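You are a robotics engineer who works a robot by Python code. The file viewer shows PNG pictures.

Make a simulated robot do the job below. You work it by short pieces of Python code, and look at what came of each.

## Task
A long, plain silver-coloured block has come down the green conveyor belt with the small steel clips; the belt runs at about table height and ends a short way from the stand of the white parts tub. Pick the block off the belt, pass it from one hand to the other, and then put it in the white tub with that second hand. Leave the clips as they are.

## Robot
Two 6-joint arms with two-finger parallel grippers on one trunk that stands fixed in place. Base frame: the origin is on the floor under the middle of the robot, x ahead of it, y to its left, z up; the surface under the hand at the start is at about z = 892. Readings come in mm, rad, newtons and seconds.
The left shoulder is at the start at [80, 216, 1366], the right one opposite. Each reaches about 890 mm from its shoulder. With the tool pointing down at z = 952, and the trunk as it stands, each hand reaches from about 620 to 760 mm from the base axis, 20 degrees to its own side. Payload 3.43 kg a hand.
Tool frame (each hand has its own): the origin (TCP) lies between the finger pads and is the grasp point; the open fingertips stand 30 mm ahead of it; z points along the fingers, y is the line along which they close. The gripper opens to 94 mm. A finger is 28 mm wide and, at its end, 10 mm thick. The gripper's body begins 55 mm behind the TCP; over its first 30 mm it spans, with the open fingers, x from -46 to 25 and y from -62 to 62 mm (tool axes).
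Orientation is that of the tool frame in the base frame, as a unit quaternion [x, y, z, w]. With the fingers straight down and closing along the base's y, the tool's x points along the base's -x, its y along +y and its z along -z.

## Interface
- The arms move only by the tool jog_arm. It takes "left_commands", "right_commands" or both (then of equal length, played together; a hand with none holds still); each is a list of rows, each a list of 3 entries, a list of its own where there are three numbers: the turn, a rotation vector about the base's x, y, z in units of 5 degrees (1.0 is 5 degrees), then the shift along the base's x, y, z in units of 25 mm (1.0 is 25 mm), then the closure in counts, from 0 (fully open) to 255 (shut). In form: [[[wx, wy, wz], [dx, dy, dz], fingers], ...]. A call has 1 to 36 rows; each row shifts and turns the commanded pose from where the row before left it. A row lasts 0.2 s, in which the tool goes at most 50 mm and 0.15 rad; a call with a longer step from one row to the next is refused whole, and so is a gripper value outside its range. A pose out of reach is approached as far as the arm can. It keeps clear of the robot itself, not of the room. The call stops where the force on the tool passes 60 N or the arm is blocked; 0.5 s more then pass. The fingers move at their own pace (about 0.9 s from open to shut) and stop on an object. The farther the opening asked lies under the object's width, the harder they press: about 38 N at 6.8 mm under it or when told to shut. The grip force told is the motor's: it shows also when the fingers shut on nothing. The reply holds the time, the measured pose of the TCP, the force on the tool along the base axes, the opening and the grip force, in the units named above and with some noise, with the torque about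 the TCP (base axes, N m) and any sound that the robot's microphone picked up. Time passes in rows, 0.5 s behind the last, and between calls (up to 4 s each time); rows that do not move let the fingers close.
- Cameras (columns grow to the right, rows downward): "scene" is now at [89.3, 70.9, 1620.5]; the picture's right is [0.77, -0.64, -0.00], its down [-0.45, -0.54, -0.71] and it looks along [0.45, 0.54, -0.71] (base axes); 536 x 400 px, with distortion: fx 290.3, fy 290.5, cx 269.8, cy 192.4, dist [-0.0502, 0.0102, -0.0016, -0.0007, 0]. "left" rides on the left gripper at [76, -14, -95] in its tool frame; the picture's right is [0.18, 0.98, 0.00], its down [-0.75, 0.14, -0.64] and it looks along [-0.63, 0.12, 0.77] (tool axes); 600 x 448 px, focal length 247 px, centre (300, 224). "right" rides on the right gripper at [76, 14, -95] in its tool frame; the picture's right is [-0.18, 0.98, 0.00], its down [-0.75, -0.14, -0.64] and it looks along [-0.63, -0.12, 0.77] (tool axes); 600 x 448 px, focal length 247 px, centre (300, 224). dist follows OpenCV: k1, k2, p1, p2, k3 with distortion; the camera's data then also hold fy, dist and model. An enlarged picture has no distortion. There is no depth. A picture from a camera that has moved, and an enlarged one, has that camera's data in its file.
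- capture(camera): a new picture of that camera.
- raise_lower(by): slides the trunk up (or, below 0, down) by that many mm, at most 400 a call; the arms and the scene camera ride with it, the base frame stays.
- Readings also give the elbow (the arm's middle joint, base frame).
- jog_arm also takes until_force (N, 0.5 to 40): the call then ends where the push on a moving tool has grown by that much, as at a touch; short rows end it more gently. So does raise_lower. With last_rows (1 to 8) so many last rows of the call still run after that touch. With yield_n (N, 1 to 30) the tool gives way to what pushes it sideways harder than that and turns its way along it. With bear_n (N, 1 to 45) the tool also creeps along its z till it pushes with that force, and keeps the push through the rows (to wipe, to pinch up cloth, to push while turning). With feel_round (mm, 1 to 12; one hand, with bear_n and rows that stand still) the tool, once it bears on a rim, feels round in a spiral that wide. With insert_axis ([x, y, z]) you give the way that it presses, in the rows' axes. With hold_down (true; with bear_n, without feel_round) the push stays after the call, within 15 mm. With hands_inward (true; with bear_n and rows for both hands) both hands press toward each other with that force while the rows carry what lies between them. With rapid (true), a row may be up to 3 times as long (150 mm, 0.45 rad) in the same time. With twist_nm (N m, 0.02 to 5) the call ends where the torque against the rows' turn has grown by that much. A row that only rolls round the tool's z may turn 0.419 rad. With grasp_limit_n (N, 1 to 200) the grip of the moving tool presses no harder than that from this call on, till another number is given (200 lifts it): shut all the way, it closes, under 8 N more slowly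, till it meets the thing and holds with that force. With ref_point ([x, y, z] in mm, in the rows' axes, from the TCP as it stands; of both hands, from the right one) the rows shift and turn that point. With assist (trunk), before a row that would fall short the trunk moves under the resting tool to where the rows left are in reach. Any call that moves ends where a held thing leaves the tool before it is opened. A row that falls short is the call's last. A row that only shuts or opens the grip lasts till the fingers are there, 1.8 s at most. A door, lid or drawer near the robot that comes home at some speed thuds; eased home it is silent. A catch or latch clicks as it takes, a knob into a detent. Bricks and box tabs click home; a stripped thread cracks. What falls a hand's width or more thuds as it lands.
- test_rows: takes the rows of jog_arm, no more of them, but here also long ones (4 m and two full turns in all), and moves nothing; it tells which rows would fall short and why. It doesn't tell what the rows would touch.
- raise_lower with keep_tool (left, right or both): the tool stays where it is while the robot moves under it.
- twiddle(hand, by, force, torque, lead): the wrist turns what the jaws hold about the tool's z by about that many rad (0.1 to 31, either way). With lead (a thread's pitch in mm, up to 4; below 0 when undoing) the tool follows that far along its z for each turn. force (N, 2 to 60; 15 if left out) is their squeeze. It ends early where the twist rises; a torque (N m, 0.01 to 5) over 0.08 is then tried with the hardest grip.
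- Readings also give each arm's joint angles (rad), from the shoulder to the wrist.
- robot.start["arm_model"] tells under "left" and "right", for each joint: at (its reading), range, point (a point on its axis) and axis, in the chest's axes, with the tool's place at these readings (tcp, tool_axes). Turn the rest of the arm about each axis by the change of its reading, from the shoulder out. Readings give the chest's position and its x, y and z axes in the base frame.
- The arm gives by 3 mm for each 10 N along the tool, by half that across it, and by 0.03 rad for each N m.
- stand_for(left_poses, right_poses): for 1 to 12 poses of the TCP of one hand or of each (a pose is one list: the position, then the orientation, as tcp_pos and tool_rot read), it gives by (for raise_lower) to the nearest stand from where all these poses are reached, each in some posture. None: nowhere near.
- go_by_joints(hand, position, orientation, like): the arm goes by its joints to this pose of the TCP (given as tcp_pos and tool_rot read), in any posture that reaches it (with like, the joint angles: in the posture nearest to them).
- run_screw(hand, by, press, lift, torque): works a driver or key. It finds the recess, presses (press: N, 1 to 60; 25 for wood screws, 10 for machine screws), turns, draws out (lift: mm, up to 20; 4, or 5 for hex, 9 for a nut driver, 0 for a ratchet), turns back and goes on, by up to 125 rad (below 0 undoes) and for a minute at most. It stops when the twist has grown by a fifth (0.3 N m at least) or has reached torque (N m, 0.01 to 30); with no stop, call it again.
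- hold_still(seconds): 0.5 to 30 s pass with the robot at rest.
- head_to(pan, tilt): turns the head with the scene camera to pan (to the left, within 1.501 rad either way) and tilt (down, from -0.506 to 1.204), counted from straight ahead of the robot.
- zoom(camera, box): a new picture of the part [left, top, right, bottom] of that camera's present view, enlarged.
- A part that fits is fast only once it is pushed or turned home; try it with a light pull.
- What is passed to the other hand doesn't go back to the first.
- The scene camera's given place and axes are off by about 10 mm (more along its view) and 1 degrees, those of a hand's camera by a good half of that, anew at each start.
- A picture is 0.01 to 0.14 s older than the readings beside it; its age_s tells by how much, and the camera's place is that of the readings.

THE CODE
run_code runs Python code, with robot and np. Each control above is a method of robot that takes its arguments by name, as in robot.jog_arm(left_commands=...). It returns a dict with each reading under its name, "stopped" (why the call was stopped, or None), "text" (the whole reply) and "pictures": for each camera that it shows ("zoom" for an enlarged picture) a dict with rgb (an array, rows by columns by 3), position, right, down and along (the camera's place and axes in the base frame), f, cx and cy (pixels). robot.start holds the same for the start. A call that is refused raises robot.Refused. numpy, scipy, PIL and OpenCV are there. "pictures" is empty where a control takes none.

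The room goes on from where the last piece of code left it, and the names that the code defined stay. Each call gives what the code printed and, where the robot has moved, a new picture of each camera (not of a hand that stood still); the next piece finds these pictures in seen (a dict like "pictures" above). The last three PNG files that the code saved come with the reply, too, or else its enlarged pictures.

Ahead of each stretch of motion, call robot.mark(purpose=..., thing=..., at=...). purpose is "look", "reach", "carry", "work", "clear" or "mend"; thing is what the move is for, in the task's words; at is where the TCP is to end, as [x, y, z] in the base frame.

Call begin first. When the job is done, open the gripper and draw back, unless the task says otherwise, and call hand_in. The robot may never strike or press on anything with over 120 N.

Request:
begin()

```text
The code runs in /workdir/runs/start0.
clock: 0.0
left_tcp_pos: [682.9, 215.9, 1027.8]
left_tool_rot: [0.0, 1.0, 0.0, 0.0]
left_wrist_force: [0.1, -1.0, -0.1]
left_wrist_torque: [0.0, 0.0, 0.01]
left_gripper_width: 94.2
left_grasp_force: 0.0
left_joint angles: [0.0, 0.836, 0.0, 1.115, 0.0, -1.951, 0.0]
left_elbow: [374.2, 214.5, 1150.0]
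right_tcp_pos: [642.9, 74.6, 1417.7]
right_tool_rot: [0.0, 1.0, 0.0, 0.0]
right_wrist_force: [-0.5, -1.2, 0.9]
right_wrist_torque: [-0.01, 0.01, 0.0]
right_gripper_width: 94.1
right_grasp_force: 0.1
right_joint angles: [-0.476, 1.909, 0.0, 0.101, 0.0, -2.011, 0.476]
right_elbow: [372.6, -63.6, 1519.6]
trunk travel left (down, up): [-698.0, 142.0]
chest position: [0.3, -1.3, 1365.9]
chest axes: [[1.0, 0.0004, -0.0004], [-0.0004, 1.0, -0.0001], [0.0004, 0.0001, 1.0]]
head pan, tilt: [0.878, 0.785]
at 0 s; pictures: scene, right, left
```

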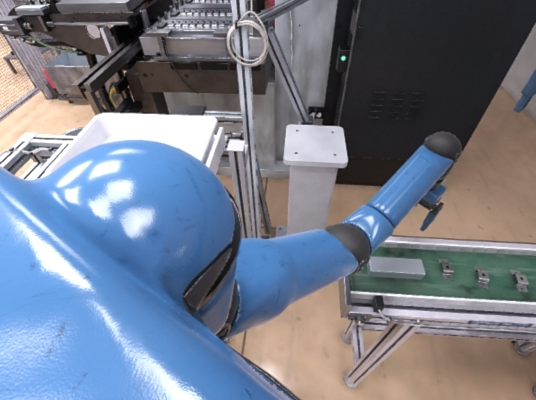

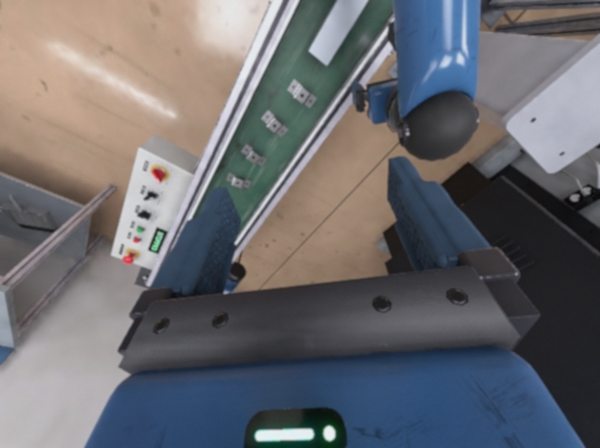

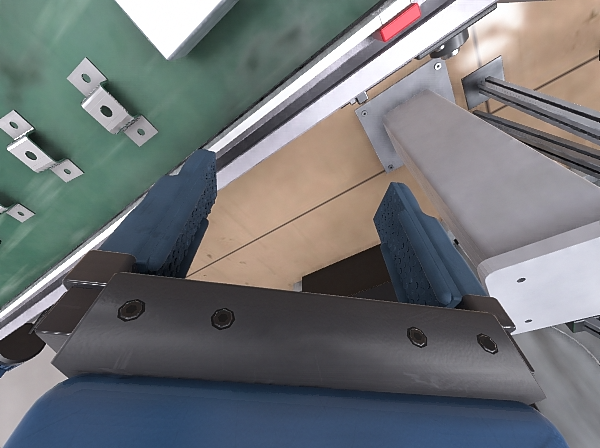

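```python
import json
s=robot.start
for k,v in s.items():
    if k=='pictures':
        for c,p in v.items():
            print(c,{kk:(vv if kk!='rgb' else vv.shape) for kk,vv in p.items()})
    else: print(k,v)
z=robot.zoom(camera='scene',box=[330,200,536,354])
print(z['text'])
print({kk:(vv if kk!='rgb' else vv.shape) for kk,vv in z['pictures']['zoom'].items()})
z2=robot.zoom(camera='scene',box=[0,60,300,284])
```

```text
stopped None
text clock: 0.0
left_tcp_pos: [682.9, 215.9, 1027.8]
left_tool_rot: [0.0, 1.0, 0.0, 0.0]
left_wrist_force: [0.1, -1.0, -0.1]
left_wrist_torque: [0.0, 0.0, 0.01]
left_gripper_width: 94.2
left_grasp_force: 0.0
left_joint angles: [0.0, 0.836, 0.0, 1.115, 0.0, -1.951, 0.0]
left_elbow: [374.2, 214.5, 1150.0]
right_tcp_pos: [642.9, 74.6, 1417.7]
right_tool_rot: [0.0, 1.0, 0.0, 0.0]
right_wrist_force: [-0.5, -1.2, 0.9]
right_wrist_torque: [-0.01, 0.01, 0.0]
right_gripper_width: 94.1
right_grasp_force: 0.1
right_joint angles: [-0.476, 1.909, 0.0, 0.101, 0.0, -2.011, 0.476]
right_elbow: [372.6, -63.6, 1519.6]
trunk travel left (down, up): [-698.0, 142.0]
chest position: [0.3, -1.3, 1365.9]
chest axes: [[1.0, 0.0004, -0.0004], [-0.0004, 1.0, -0.0001], [0.0004, 0.0001, 1.0]]
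head pan, tilt: [0.878, 0.785]
clock 0.0
left_tcp_pos [682.9, 215.9, 1027.8]
left_tool_rot [0.0, 1.0, 0.0, 0.0]
left_wrist_force [0.1, -1.0, -0.1]
left_wrist_torque [0.0, 0.0, 0.01]
left_gripper_width 94.2
left_grasp_force 0.0
left_joint angles [0.0, 0.836, 0.0, 1.115, 0.0, -1.951, 0.0]
left_elbow [374.2, 214.5, 1150.0]
right_tcp_pos [642.9, 74.6, 1417.7]
right_tool_rot [0.0, 1.0, 0.0, 0.0]
right_wrist_force [-0.5, -1.2, 0.9]
right_wrist_torque [-0.01, 0.01, 0.0]
right_gripper_width 94.1
right_grasp_force 0.1
right_joint angles [-0.476, 1.909, 0.0, 0.101, 0.0, -2.011, 0.476]
right_elbow [372.6, -63.6, 1519.6]
trunk travel left (down, up) [-698.0, 142.0]
chest position [0.3, -1.3, 1365.9]
chest axes [[1.0, 0.0004, -0.0004], [-0.0004, 1.0, -0.0001], [0.0004, 0.0001, 1.0]]
head pan, tilt [0.878, 0.785]
scene {'position': array([  89.3,   70.9, 1620.5]), 'right': array([ 7.694e-01, -6.387e-01, -2.000e-04]), 'down': array([-0.4518, -0.5441, -0.707 ]), 'along': array([ 0.4515,  0.5441, -0.7072]), 'f': 290.3, 'cx': 269.8, 'cy': 192.4, 'fy': 290.5, 'dist': array([-0.0502,  0.0102, -0.0016, -0.0007,  0.    ]), 'model': 'radial', 'age_s': 0.037, 'rgb': (400, 536, 3)}
right {'position': array([ 565.8,   89.3, 1511.6]), 'right': array([ 0.1833,  0.983 , -0.0011]), 'down': array([ 0.7548, -0.14  ,  0.6407]), 'along': array([ 0.6297, -0.1184, -0.7677]), 'f': 247.1, 'cx': 300.0, 'cy': 224.0, 'age_s': 0.043, 'rgb': (448, 600, 3)}
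left {'position': array([ 607.1,  201.9, 1123.7]), 'right': array([-1.866e-01,  9.824e-01,  3.000e-04]), 'down': array([0.7528, 0.1428, 0.6426]), 'along': array([ 0.6313,  0.1201, -0.7662]), 'f': 247.1, 'cx': 300.0, 'cy': 224.0, 'age_s': 0.042, 'rgb': (448, 600, 3)}
arm_model {'left': {'at': [0.00017, 0.83531, 0.0, 1.11527, 0.00052, -1.95075, 0.0007], 'range': [[-1.8675, 1.8675], [-1.15192, 2.16421], [0.0, 0.0], [0.03491, 2.56563], [-2.86234, 2.86234], [-2.00713, 2.00713], [-3.00197, 3.00197]], 'point': [[79.5, 215.5, 102.1], [79.5, 215.5, 0.3], [160.2, 215.5, -72.7], [373.2, 215.6, -215.4], [481.3, 215.6, -212.1], [681.8, 215.6, -131.9], [681.8, 215.6, -201.9]], 'axis': [[-0.0004, -0.0001, 1.0], [0.0002, -1.0, -0.0001], [0.0, 0.0, 0.0], [0.0002, -1.0, -0.0001], [-0.9286, -0.0001, -0.3711], [0.0, -1.0, 0.0004], [-0.0001, 0.0004, 1.0]], 'slides': [False, False, False, False, False, False, False], 'tcp': [681.8, 215.5, -336.9], 'tool_axes': [[-1.0, -0.0007, -0.0001], [-0.0007, 1.0, -0.0004], [0.0001, -0.0004, -1.0]]}, 'right': {'at': [-0.47682, 1.90922, 0.0, 0.10071, 0.0, -2.0101, 0.47647], 'range': [[-1.8675, 1.8675], [-1.15192, 2.16421], [0.0, 0.0], [0.03491, 2.56563], [-2.86234, 2.86234], [-2.00713, 2.00713], [-3.00197, 3.00197]], 'point': [[79.5, -215.7, 102.1], [79.5, -215.7, 0.2], [170.6, -168.7, 36.4], [372.3, -64.5, 155.6], [468.0, -15.0, 165.3], [641.6, 74.6, 257.2], [641.6, 74.6, 187.2]], 'axis': [[0.0004, 0.0001, -1.0], [0.4589, -0.8885, 0.0001], [0.0, 0.0, 0.0], [0.4589, -0.8885, 0.0001], [0.804, 0.4154, 0.4255], [0.4589, -0.8885, 0.0002], [0.0003, 0.0, -1.0]], 'slides': [False, False, False, False, False, False, False], 'tcp': [641.7, 74.6, 52.2], 'tool_axes': [[-1.0, -0.0003, -0.0003], [-0.0003, 1.0, 0.0], [0.0003, 0.0, -1.0]]}}
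2.43 times; it has an f, cx and cy of its own
{'position': array([  89.3,   70.9, 1620.5]), 'right': array([ 7.694e-01, -6.387e-01, -2.000e-04]), 'down': array([-0.4518, -0.5441, -0.707 ]), 'along': array([ 0.4515,  0.5441, -0.7072]), 'f': 704.1, 'cx': -145.8, 'cy': -18.7, 'age_s': 0.037, 'rgb': (396, 536, 3)}
at 0 s; pictures: 002_zoom.png, 003_zoom.png
```

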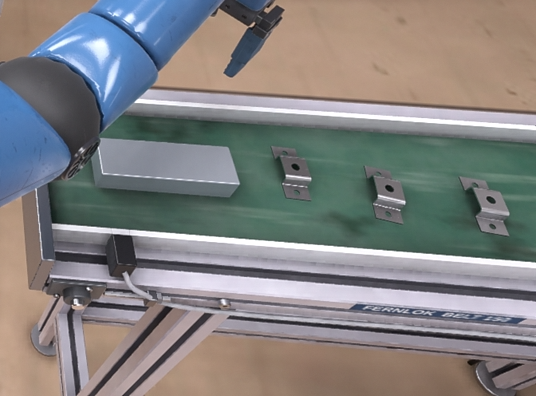

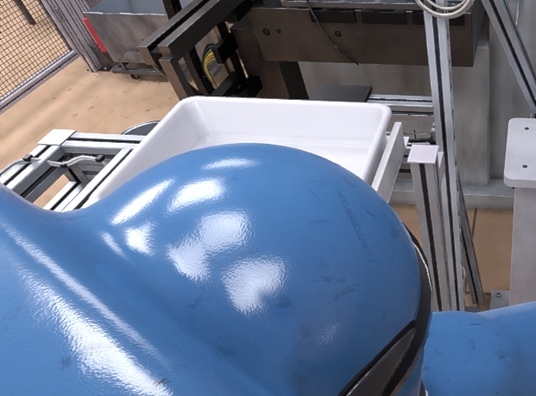

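```python
import cv2
from PIL import Image
from scipy.spatial.transform import Rotation as Rot
np.set_printoptions(precision=3,suppress=True,linewidth=160)
def ray(p,u,v):
    if 'dist' in p and p.get('dist') is not None:
        K=np.array([[p['f'],0,p['cx']],[0,p.get('fy',p['f']),p['cy']],[0,0,1]])
        x,y=cv2.undistortPoints(np.array([[[u,v]]],float),K,np.array(p['dist'],float))[0,0]
    else:
        x=(u-p['cx'])/p['f'];y=(v-p['cy'])/p['f']
    d=np.array(p['along'])+x*np.array(p['right'])+y*np.array(p['down'])
    return np.array(p['position'],float),d/np.linalg.norm(d)
def onz(p,u,v,z):
    o,d=ray(p,u,v);return o+d*(z-o[2])/d[2]
def proj(p,X):
    X=np.array(X,float)-p['position']
    x,y,z=X@p['right'],X@p['down'],X@p['along']
    x/=z;y/=z
    if 'dist' in p and p.get('dist') is not None:
        k1,k2,p1,p2,k3=p['dist'];r=x*x+y*y;s=1+k1*r+k2*r*r+k3*r**3
        x,y=x*s+2*p1*x*y+p2*(r+2*x*x),y*s+p1*(r+2*y*y)+2*p2*x*y
    return np.array([p['cx']+p['f']*x,p['cy']+p.get('fy',p['f'])*y])
def tri(rs):
    A=np.zeros((3,3));b=np.zeros(3)
    for o,d in rs:
        M=np.eye(3)-np.outer(d,d);A+=M;b+=M@o
    X=np.linalg.solve(A,b)
    return X,[float(np.linalg.norm(np.cross(X-o,d))) for o,d in rs]
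def meta(p): return {k:(v if k!='rgb' else v.shape) for k,v in p.items()}
def zoom(c,b): return robot.zoom(camera=c,box=b)['pictures']['zoom']
def save(p,name,s=2):
    im=Image.fromarray(p['rgb'] if isinstance(p,dict) else p);im=im.resize((int(im.width*s),int(im.height*s)),Image.BICUBIC);im.save(name)
zs=zoom('scene',[350,232,446,304]);print(meta(zs))
zr=zoom('right',[270,0,404,100]);print(meta(zr))
zl=zoom('left',[40,0,280,180]);print(meta(zl))
save(zs,'zs.png');save(zr,'zr.png');save(zl,'zl.png')
```

```text
{'position': array([  89.3,   70.9, 1620.5]), 'right': array([ 0.769, -0.639, -0.   ]), 'down': array([-0.452, -0.544, -0.707]), 'along': array([ 0.452,  0.544, -0.707]), 'f': 1531.7, 'cx': -422.7, 'cy': -210.5, 'age_s': 0.037, 'rgb': (396, 536, 3)}
{'position': array([ 565.8,   89.3, 1511.6]), 'right': array([ 0.183,  0.983, -0.001]), 'down': array([ 0.755, -0.14 ,  0.641]), 'along': array([ 0.63 , -0.118, -0.768]), 'f': 1106.4, 'cx': 134.3, 'cy': 1003.0, 'age_s': 0.043, 'rgb': (448, 600, 3)}
{'position': array([ 607.1,  201.9, 1123.7]), 'right': array([-0.187,  0.982,  0.   ]), 'down': array([0.753, 0.143, 0.643]), 'along': array([ 0.631,  0.12 , -0.766]), 'f': 615.0, 'cx': 648.4, 'cy': 557.5, 'age_s': 0.042, 'rgb': (448, 600, 3)}
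at 0 s; pictures: zs.png, zr.png, zl.png
```

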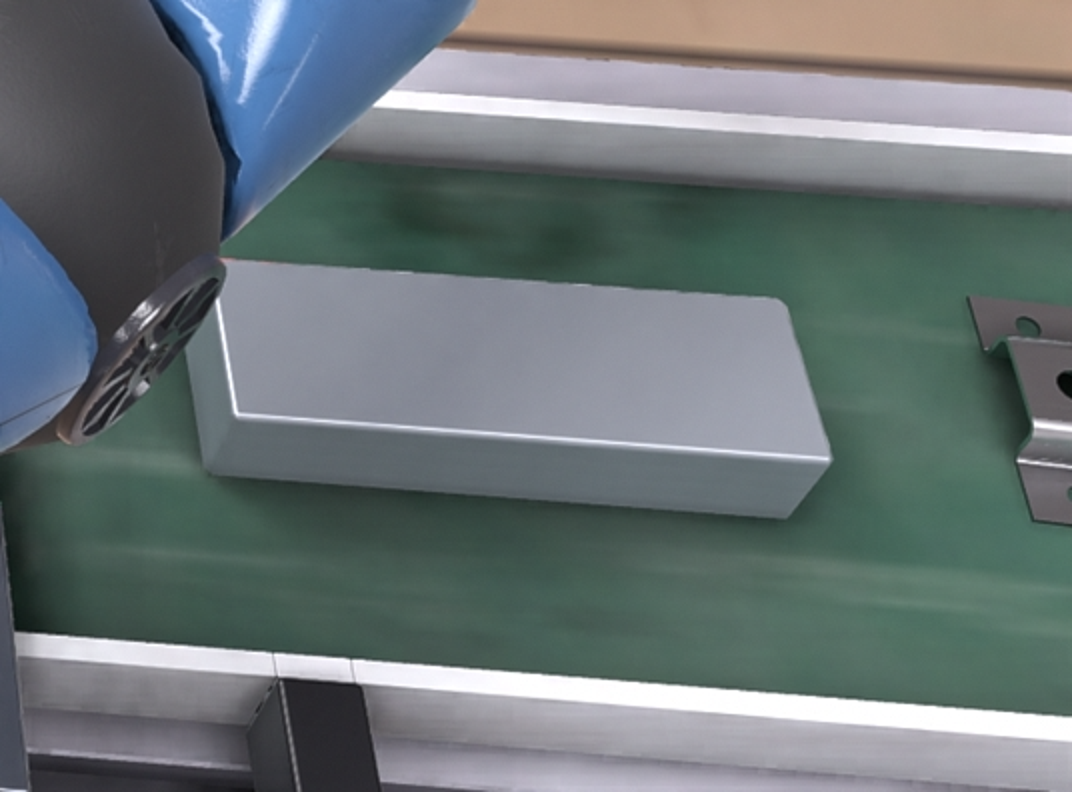

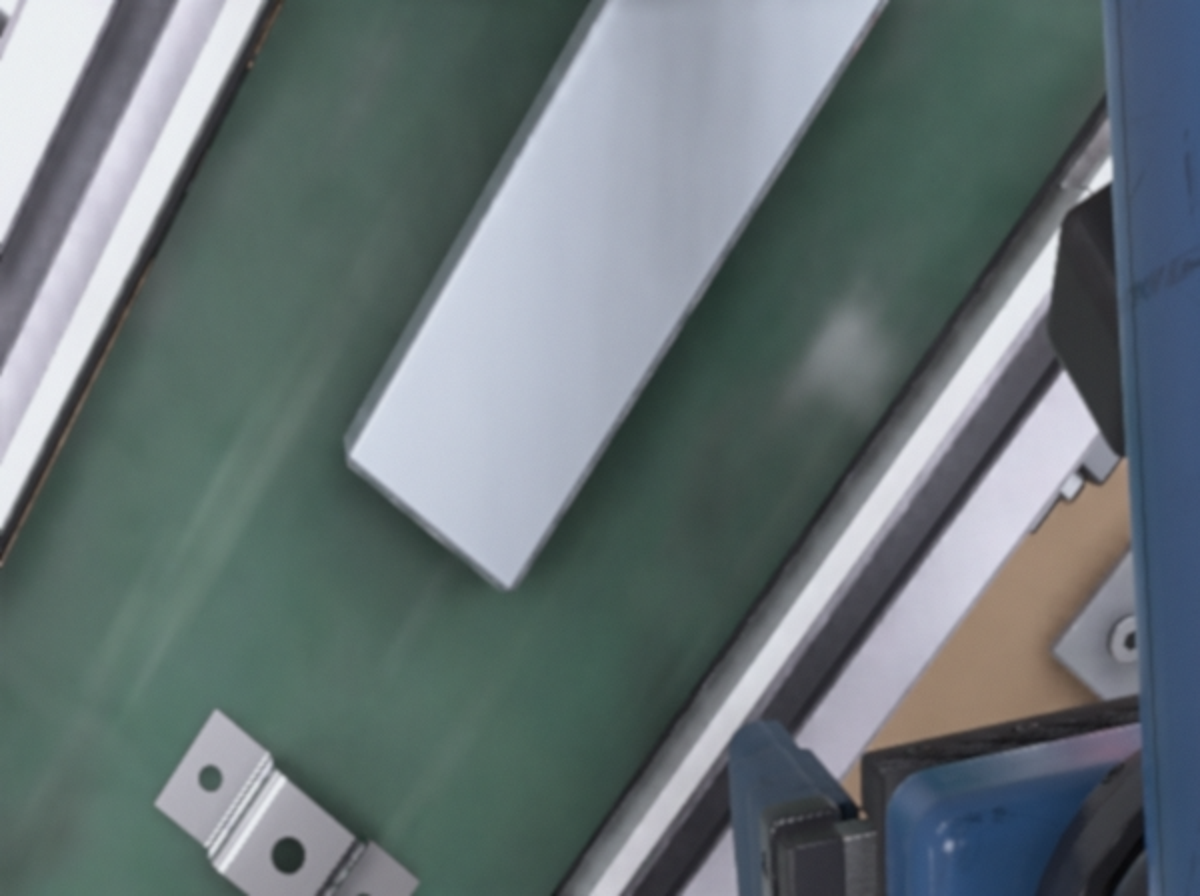

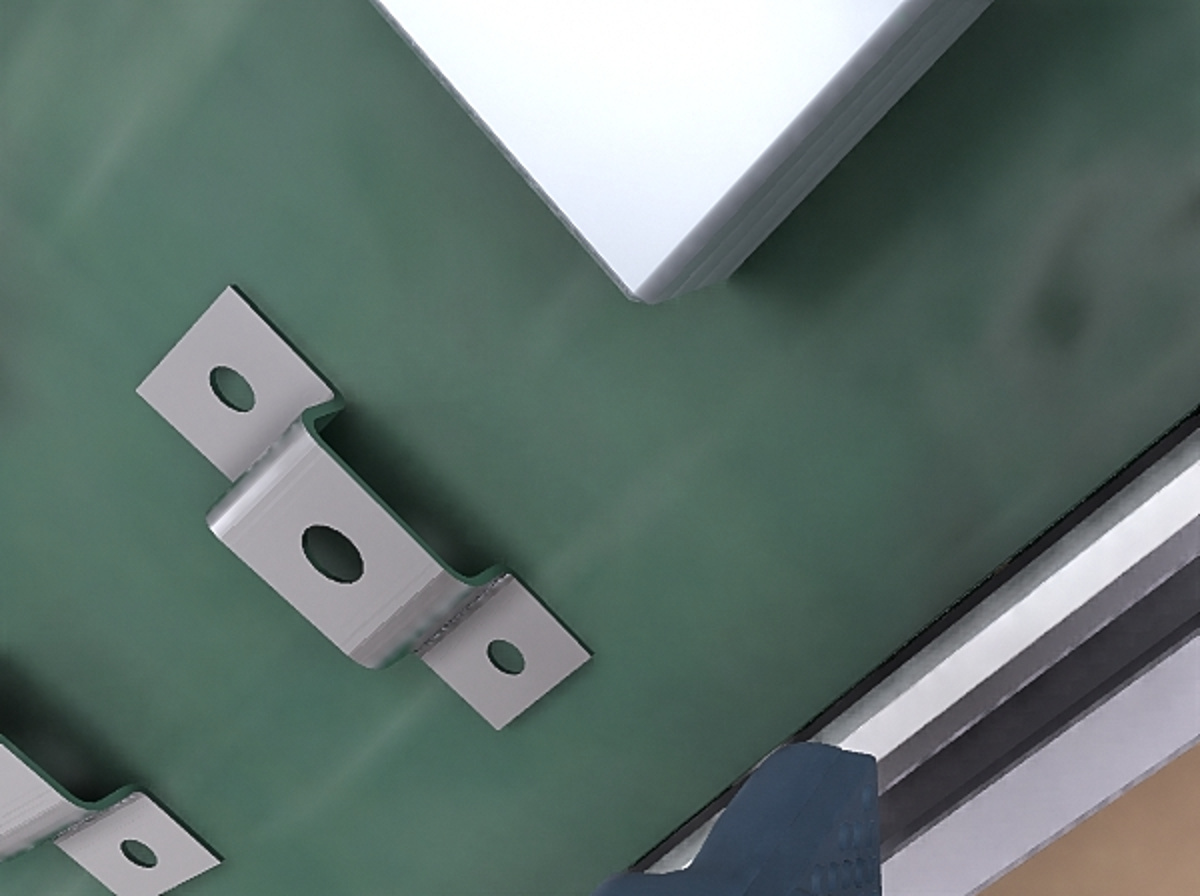

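```python
def r2(p,u,v): return ray(p,(u-.5)/2,(v-.5)/2)
print('far right top',tri([r2(zs,786,297),r2(zr,509,591),r2(zl,640,300)]))
print(' r/l only',tri([r2(zr,509,591),r2(zl,640,300)]))
print(' s/r only',tri([r2(zs,786,297),r2(zr,509,591)]))
print(' s/l only',tri([r2(zs,786,297),r2(zl,640,300)]))
print('near right top',tri([r2(zs,831,459),r2(zr,348,461)]))
print('clip near hole',tri([r2(zl,232,388),r2(zr,210,778)]))
print('clip near corner',tri([r2(zl,231,285),r2(zr,217,710)]),tri([r2(zl,136,390),r2(zr,156,803)]))
print('clip mid hole',tri([r2(zl,332,553),r2(zr,288,855)]))
print('clip far hole',tri([r2(zl,505,657),r2(zs,1028,326)]))
def oz2(p,u,v,z): return onz(p,(u-.5)/2,(v-.5)/2,z)
for zt in (915,920,925):
    P=[oz2(zs,*q,zt) for q in [(786,297),(831,459),(236,414),(211,257)]]
    print(zt,np.array(P),[np.linalg.norm(P[i]-P[(i+1)%4]) for i in range(4)])
    Q=[oz2(zr,*q,zt) for q in [(509,591),(348,461),(608,0),(888,0)]]
    print('  R',np.array(Q),np.linalg.norm(Q[0]-Q[1]))
    print('  ang',[np.degrees(np.arctan2(*(a-b)[[1,0]])) for a,b in [(P[0],P[3]),(P[1],P[2]),(Q[0],Q[3]),(Q[1],Q[2])]])
print([oz2(zs,*q,892) for q in [(789,518),(209,473)]],oz2(zl,730,279,892))
```

```text
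far right top (array([642.398, 129.661, 971.373]), [6.82935760283197, 4.695280013498853, 9.242337046870166])
 r/l only (array([644.176, 126.55 , 943.624]), [2.030396355890753, 2.03039635589077])
 s/r only (array([640.559, 125.497, 983.372]), [1.3310039990346698, 1.3310039990346594])
 s/l only (array([640.783, 132.819, 975.175]), [7.621188498787757, 7.621188498787758])
near right top (array([613.646,  96.849, 977.894]), [1.2121518561304943, 1.212151856130481])
clip near hole (array([672.855,  53.343, 914.572]), [2.295226920561166, 2.295226920560997])
clip near corner (array([659.014,  57.975, 914.997]), [2.359797581036523, 2.3597975810364797]) (array([675.69 ,  39.466, 914.874]), [2.282743681825071, 2.2827436818252003])
clip mid hole (array([690.239,  68.898, 926.262]), [2.3774521039728636, 2.377452103973024])
clip far hole (array([700.787,  92.215, 944.346]), [10.633777283001567, 10.633777283001681])
915 [[699.751 132.834 915.   ]
 [664.918 100.719 915.   ]
 [559.628 204.59  915.   ]
 [593.148 237.236 915.   ]] [np.float64(47.378424858851034), np.float64(147.90255182960135), np.float64(46.79079381539965), np.float64(149.21109055942915)]
  R [[650.268 128.677 915.   ]
 [619.34   96.385 915.   ]
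 [554.01  159.67  915.   ]
 [564.269 214.674 915.   ]] 44.713667248319794
  ang [np.float64(-44.40233053553386), np.float64(-44.61117574190402), np.float64(-44.9994720163876), np.float64(-44.0893595572238)]
920 [[695.424 132.396 920.   ]
 [660.839 100.507 920.   ]
 [556.295 203.642 920.   ]
 [589.577 236.057 920.   ]] [np.float64(47.04264580244525), np.float64(146.85434097326117), np.float64(46.45917940139965), np.float64(148.1536058637563)]
  R [[649.56  128.347 920.   ]
 [618.891  96.325 920.   ]
 [554.108 159.081 920.   ]
 [564.282 213.623 920.   ]] 44.33892984261823
  ang [np.float64(-44.40233053553386), np.float64(-44.61117574190401), np.float64(-44.99947201638759), np.float64(-44.0893595572238)]
925 [[691.098 131.957 925.   ]
 [656.759 100.296 925.   ]
 [552.962 202.695 925.   ]
 [586.006 234.879 925.   ]] [np.float64(46.70686674603963), np.float64(145.80613011692094), np.float64(46.127564987399694), np.float64(147.09612116808358)]
  R [[648.852 128.017 925.   ]
 [618.442  96.266 925.   ]
 [554.207 158.491 925.   ]
 [564.294 212.573 925.   ]] 43.96419243691661
  ang [np.float64(-44.40233053553385), np.float64(-44.61117574190403), np.float64(-44.99947201638759), np.float64(-44.089359557223816)]
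[array([659.747,  99.879, 892.   ]), array([555.375, 203.023, 892.   ])] [646.648 119.083 892.   ]
at 0 s; pictures: none, as the robot has not moved
```

```python
za=zoom('scene',[170,0,370,150]);save(za,'za.png')
zb=zoom('scene',[170,100,370,250]);save(zb,'zb.png')
zc=zoom('scene',[0,80,240,260]);save(zc,'zc.png')
```

```text
at 0 s; pictures: za.png, zb.png, zc.png
```

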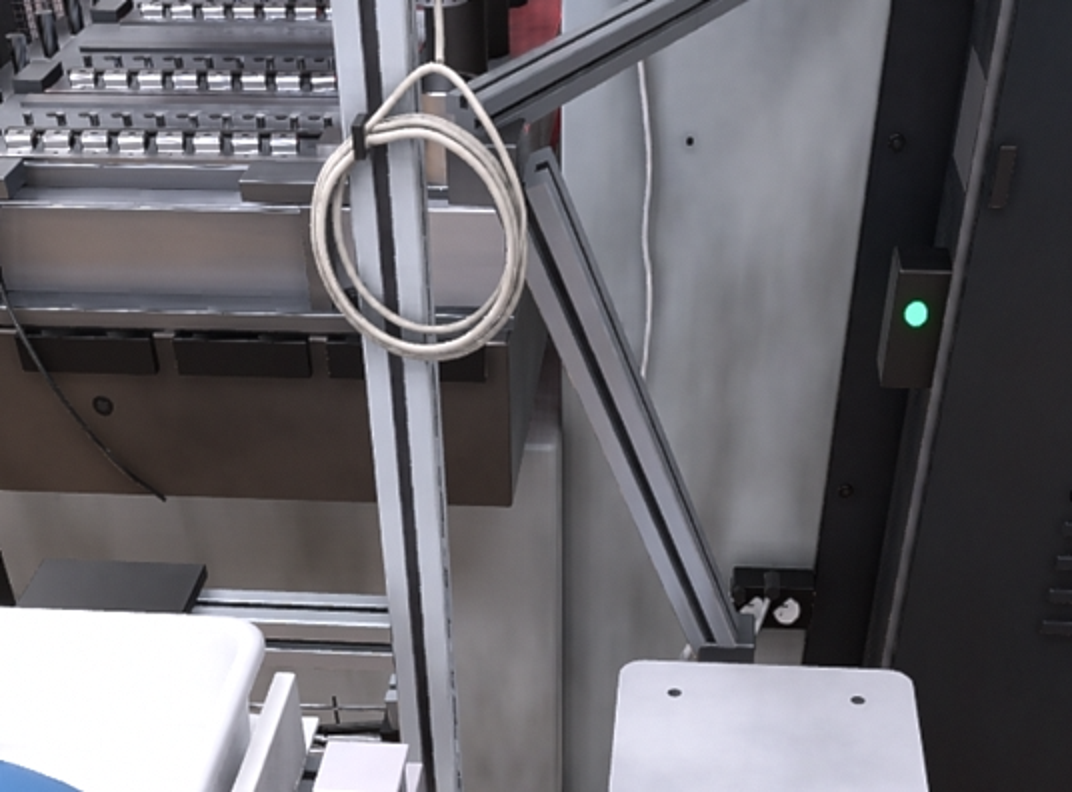

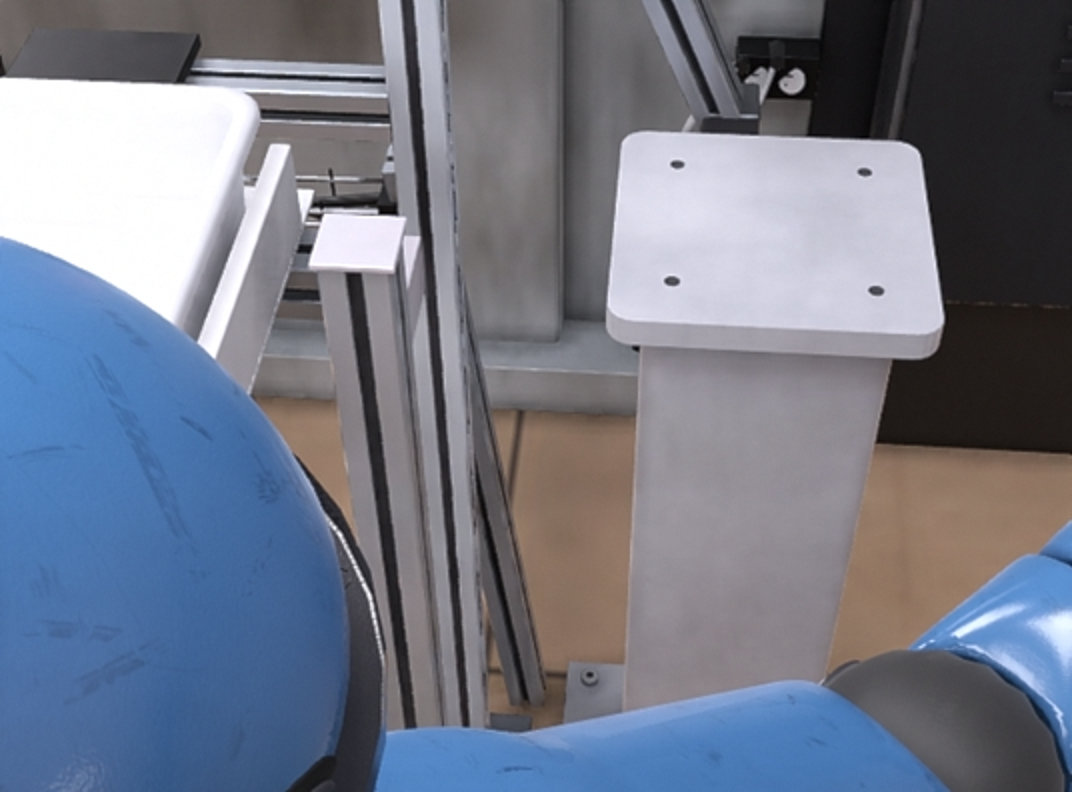

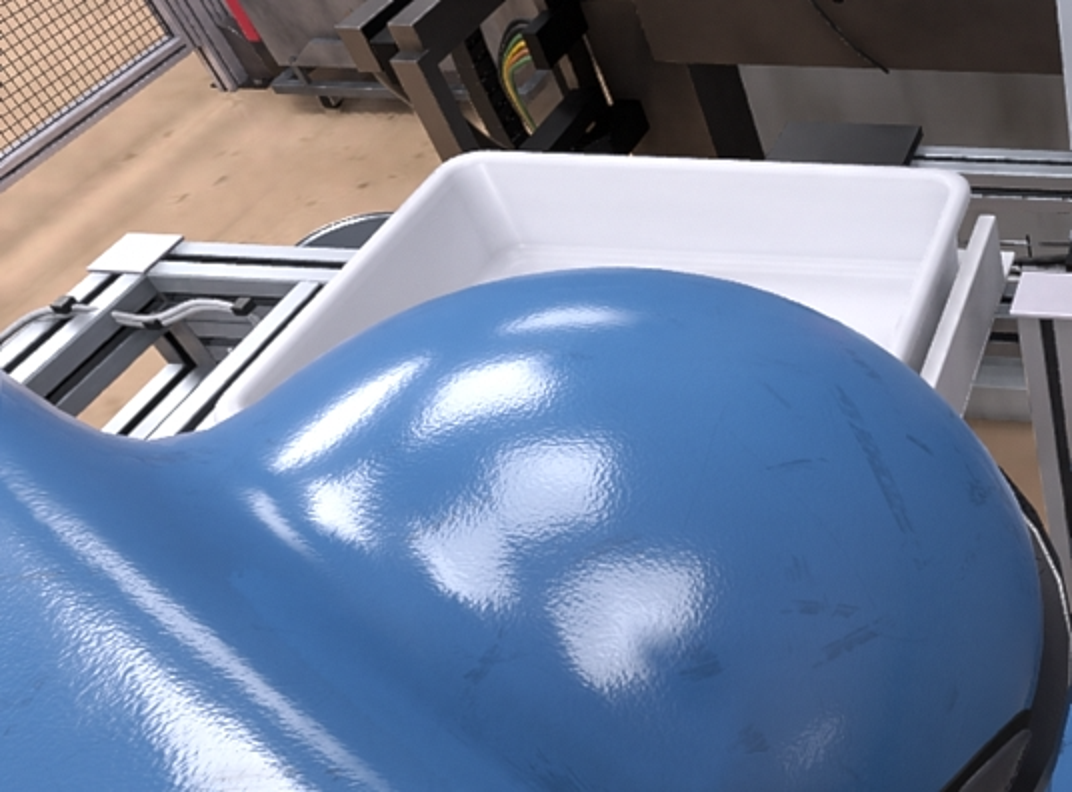

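```python
zd=zoom('left',[330,0,600,202]);save(zd,'zd.png')
ze=zoom('left',[400,200,600,350]);save(ze,'ze.png')
zf=zoom('right',[340,0,600,194]);save(zf,'zf.png')
```

```text
at 0 s; pictures: zd.png, ze.png, zf.png
```

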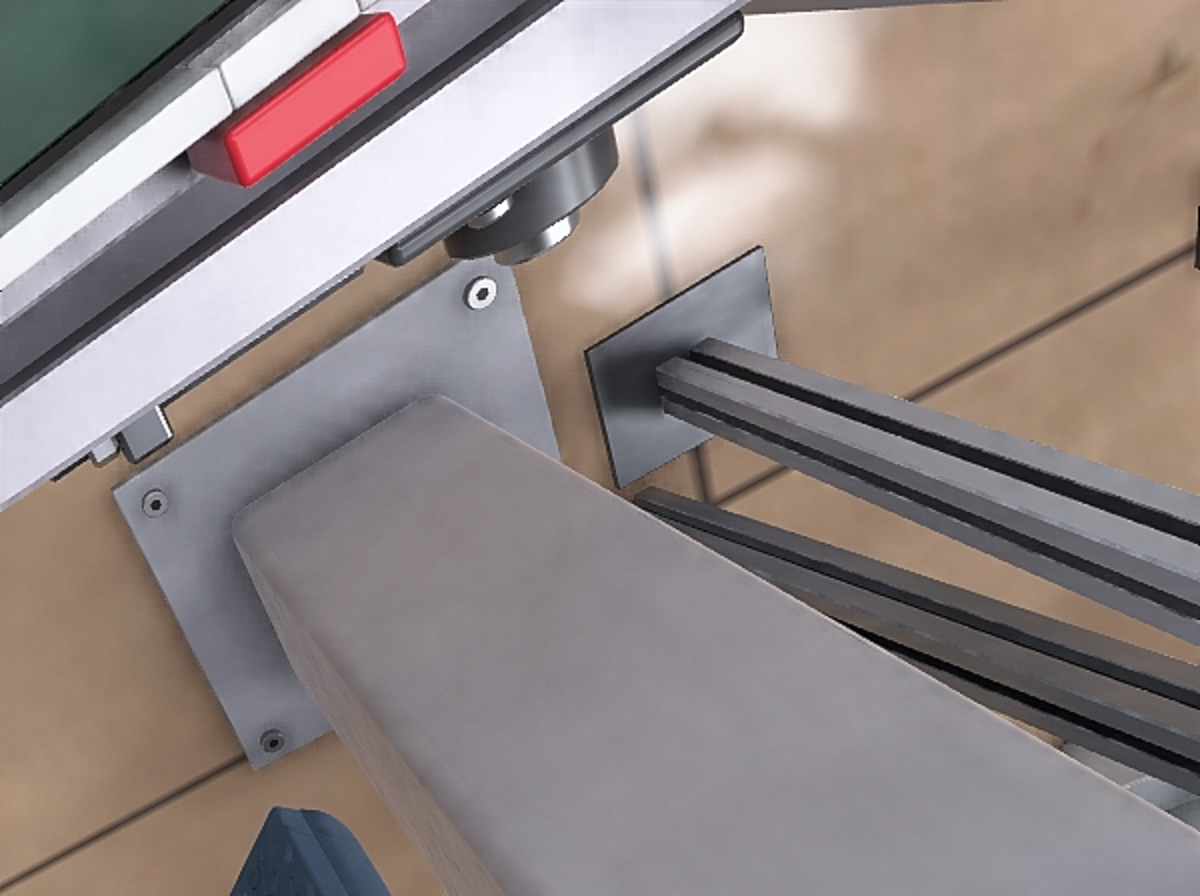

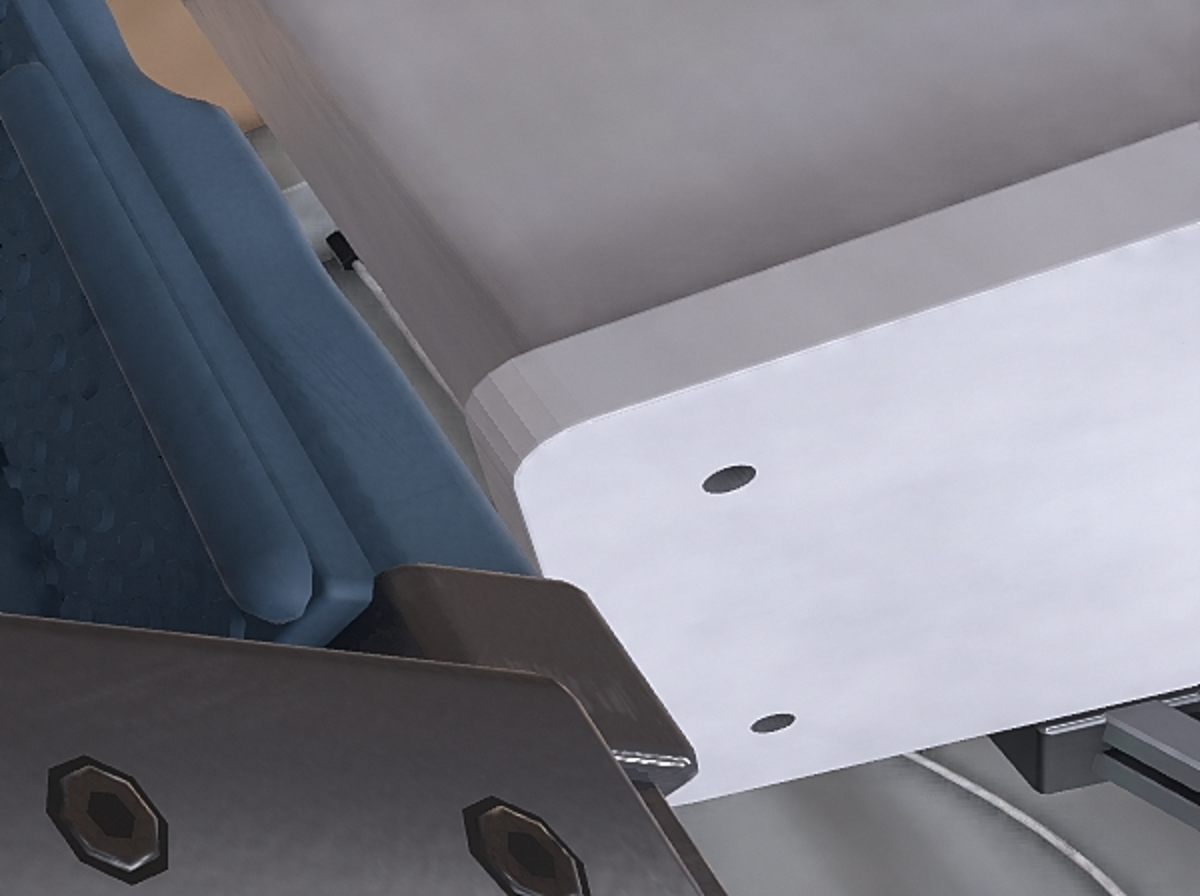

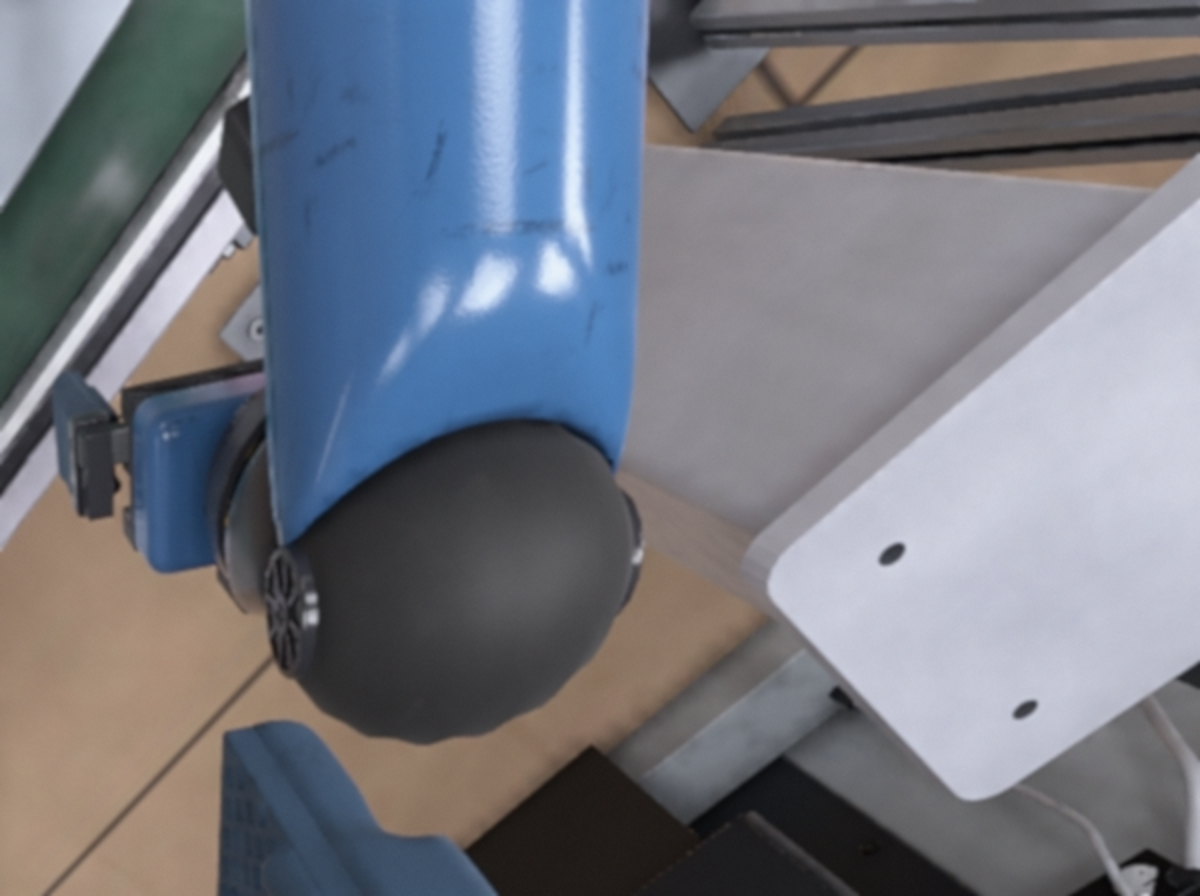

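```python
zg=zoom('scene',[430,240,536,319]);save(zg,'zg.png')
zh=zoom('right',[190,70,360,197]);save(zh,'zh.png')
zi=zoom('left',[0,50,240,230]);save(zi,'zi.png')
```

```text
at 0 s; pictures: zg.png, zh.png, zi.png
```

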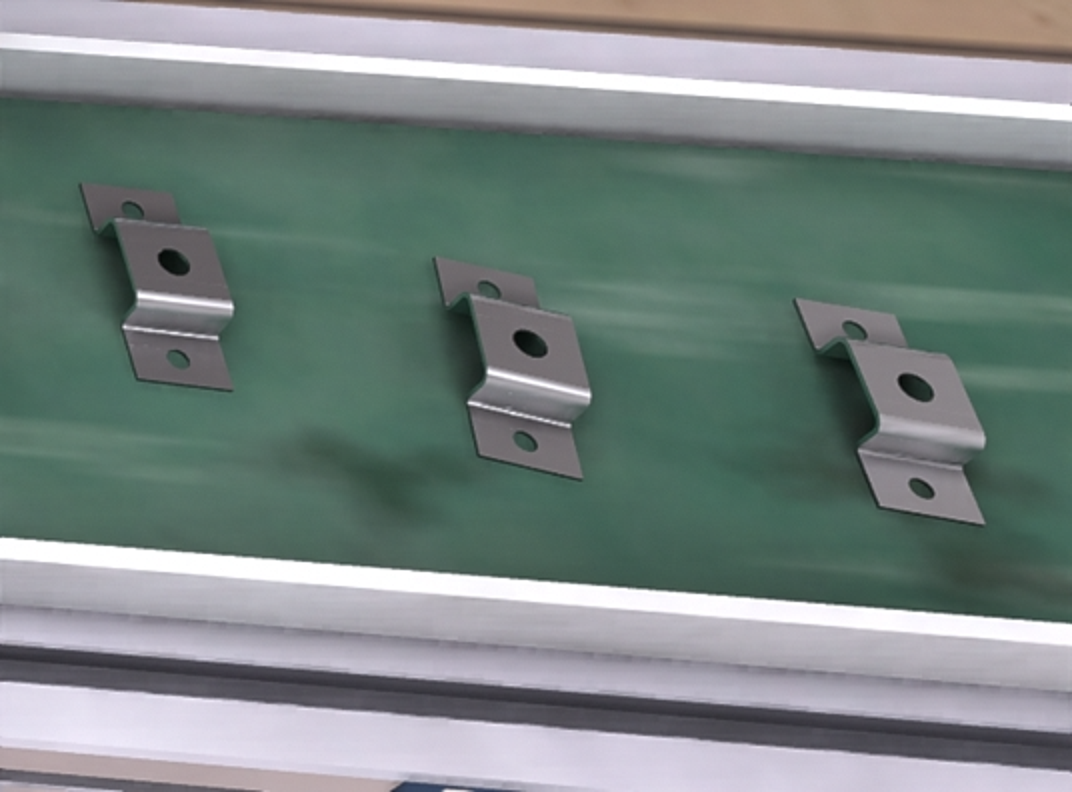

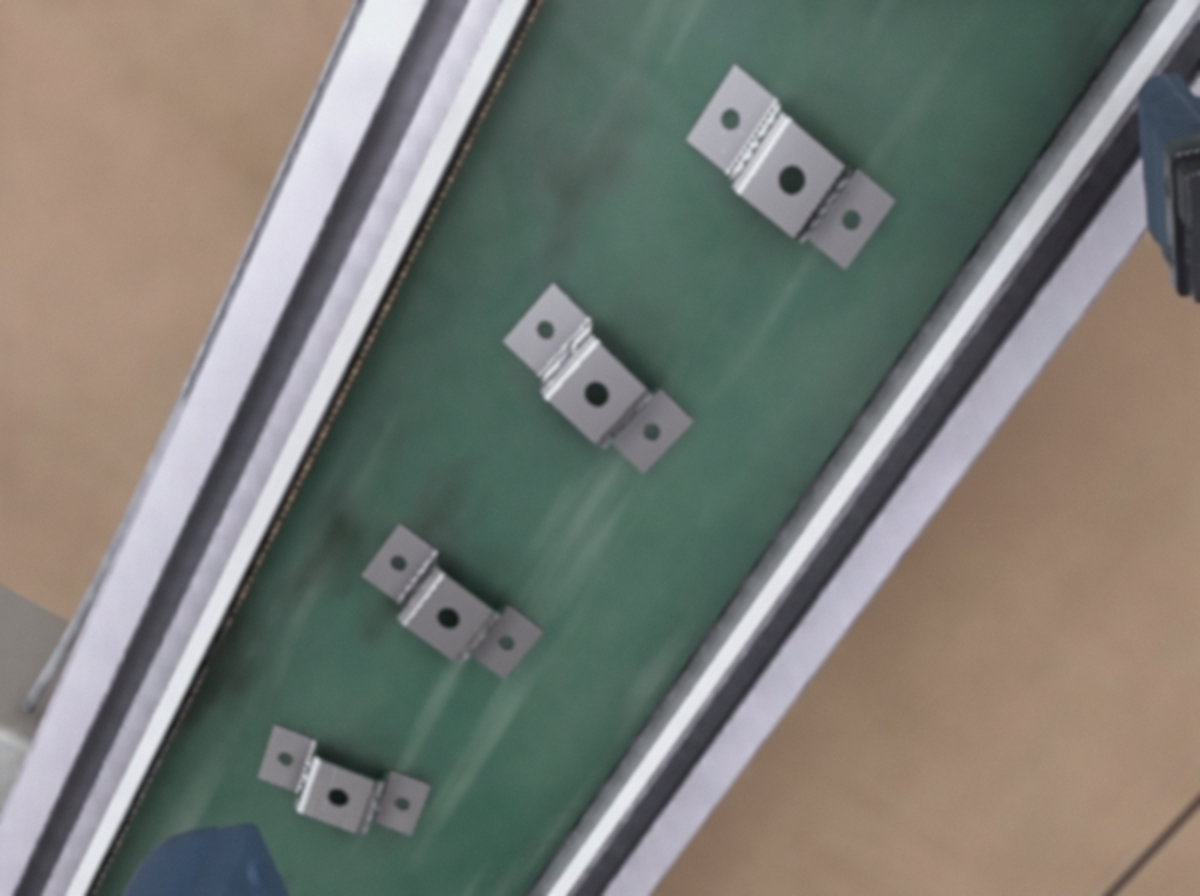

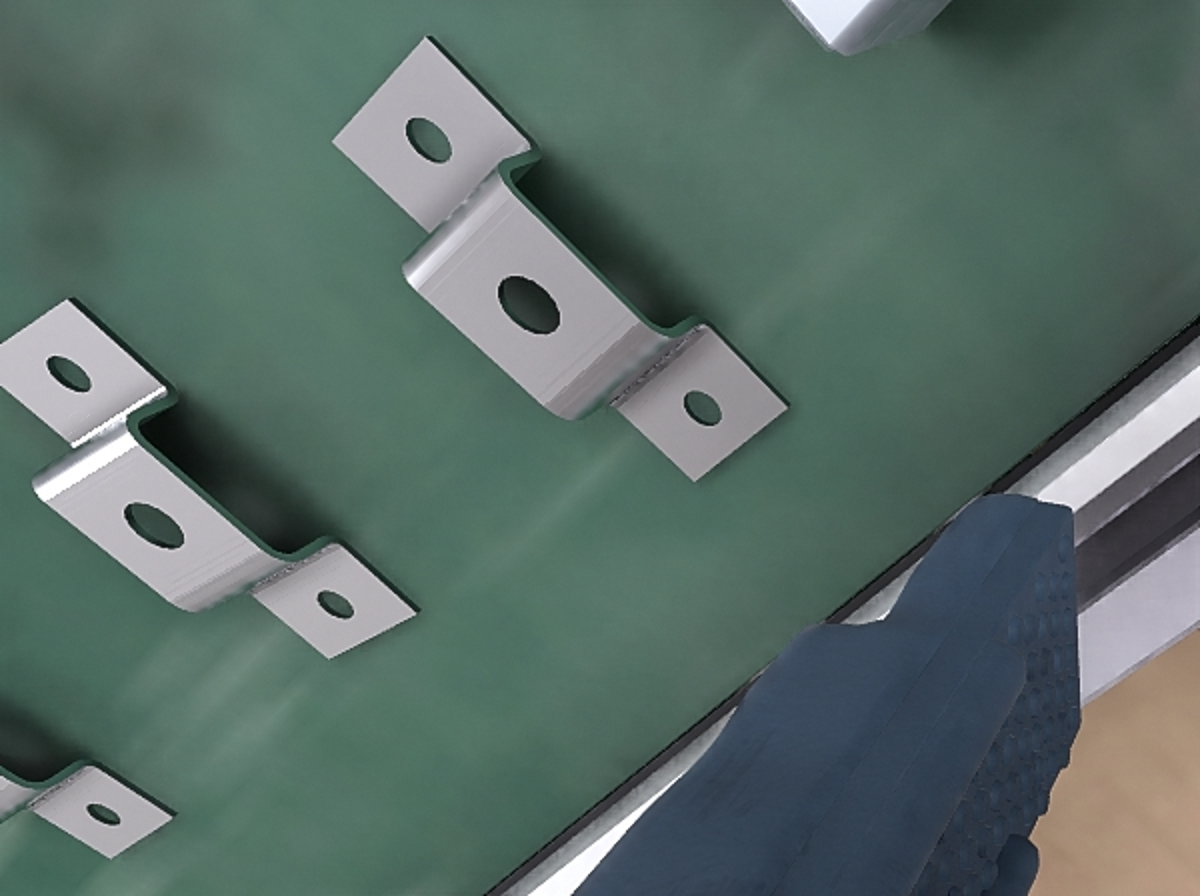

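```python
zj=zoom('scene',[385,165,485,240]);save(zj,'zj.png')
zk=zoom('right',[130,120,510,404]);save(zk,'zk.png')
zm=zoom('left',[110,110,510,409]);save(zm,'zm.png')
```

```text
at 0 s; pictures: zj.png, zk.png, zm.png
```

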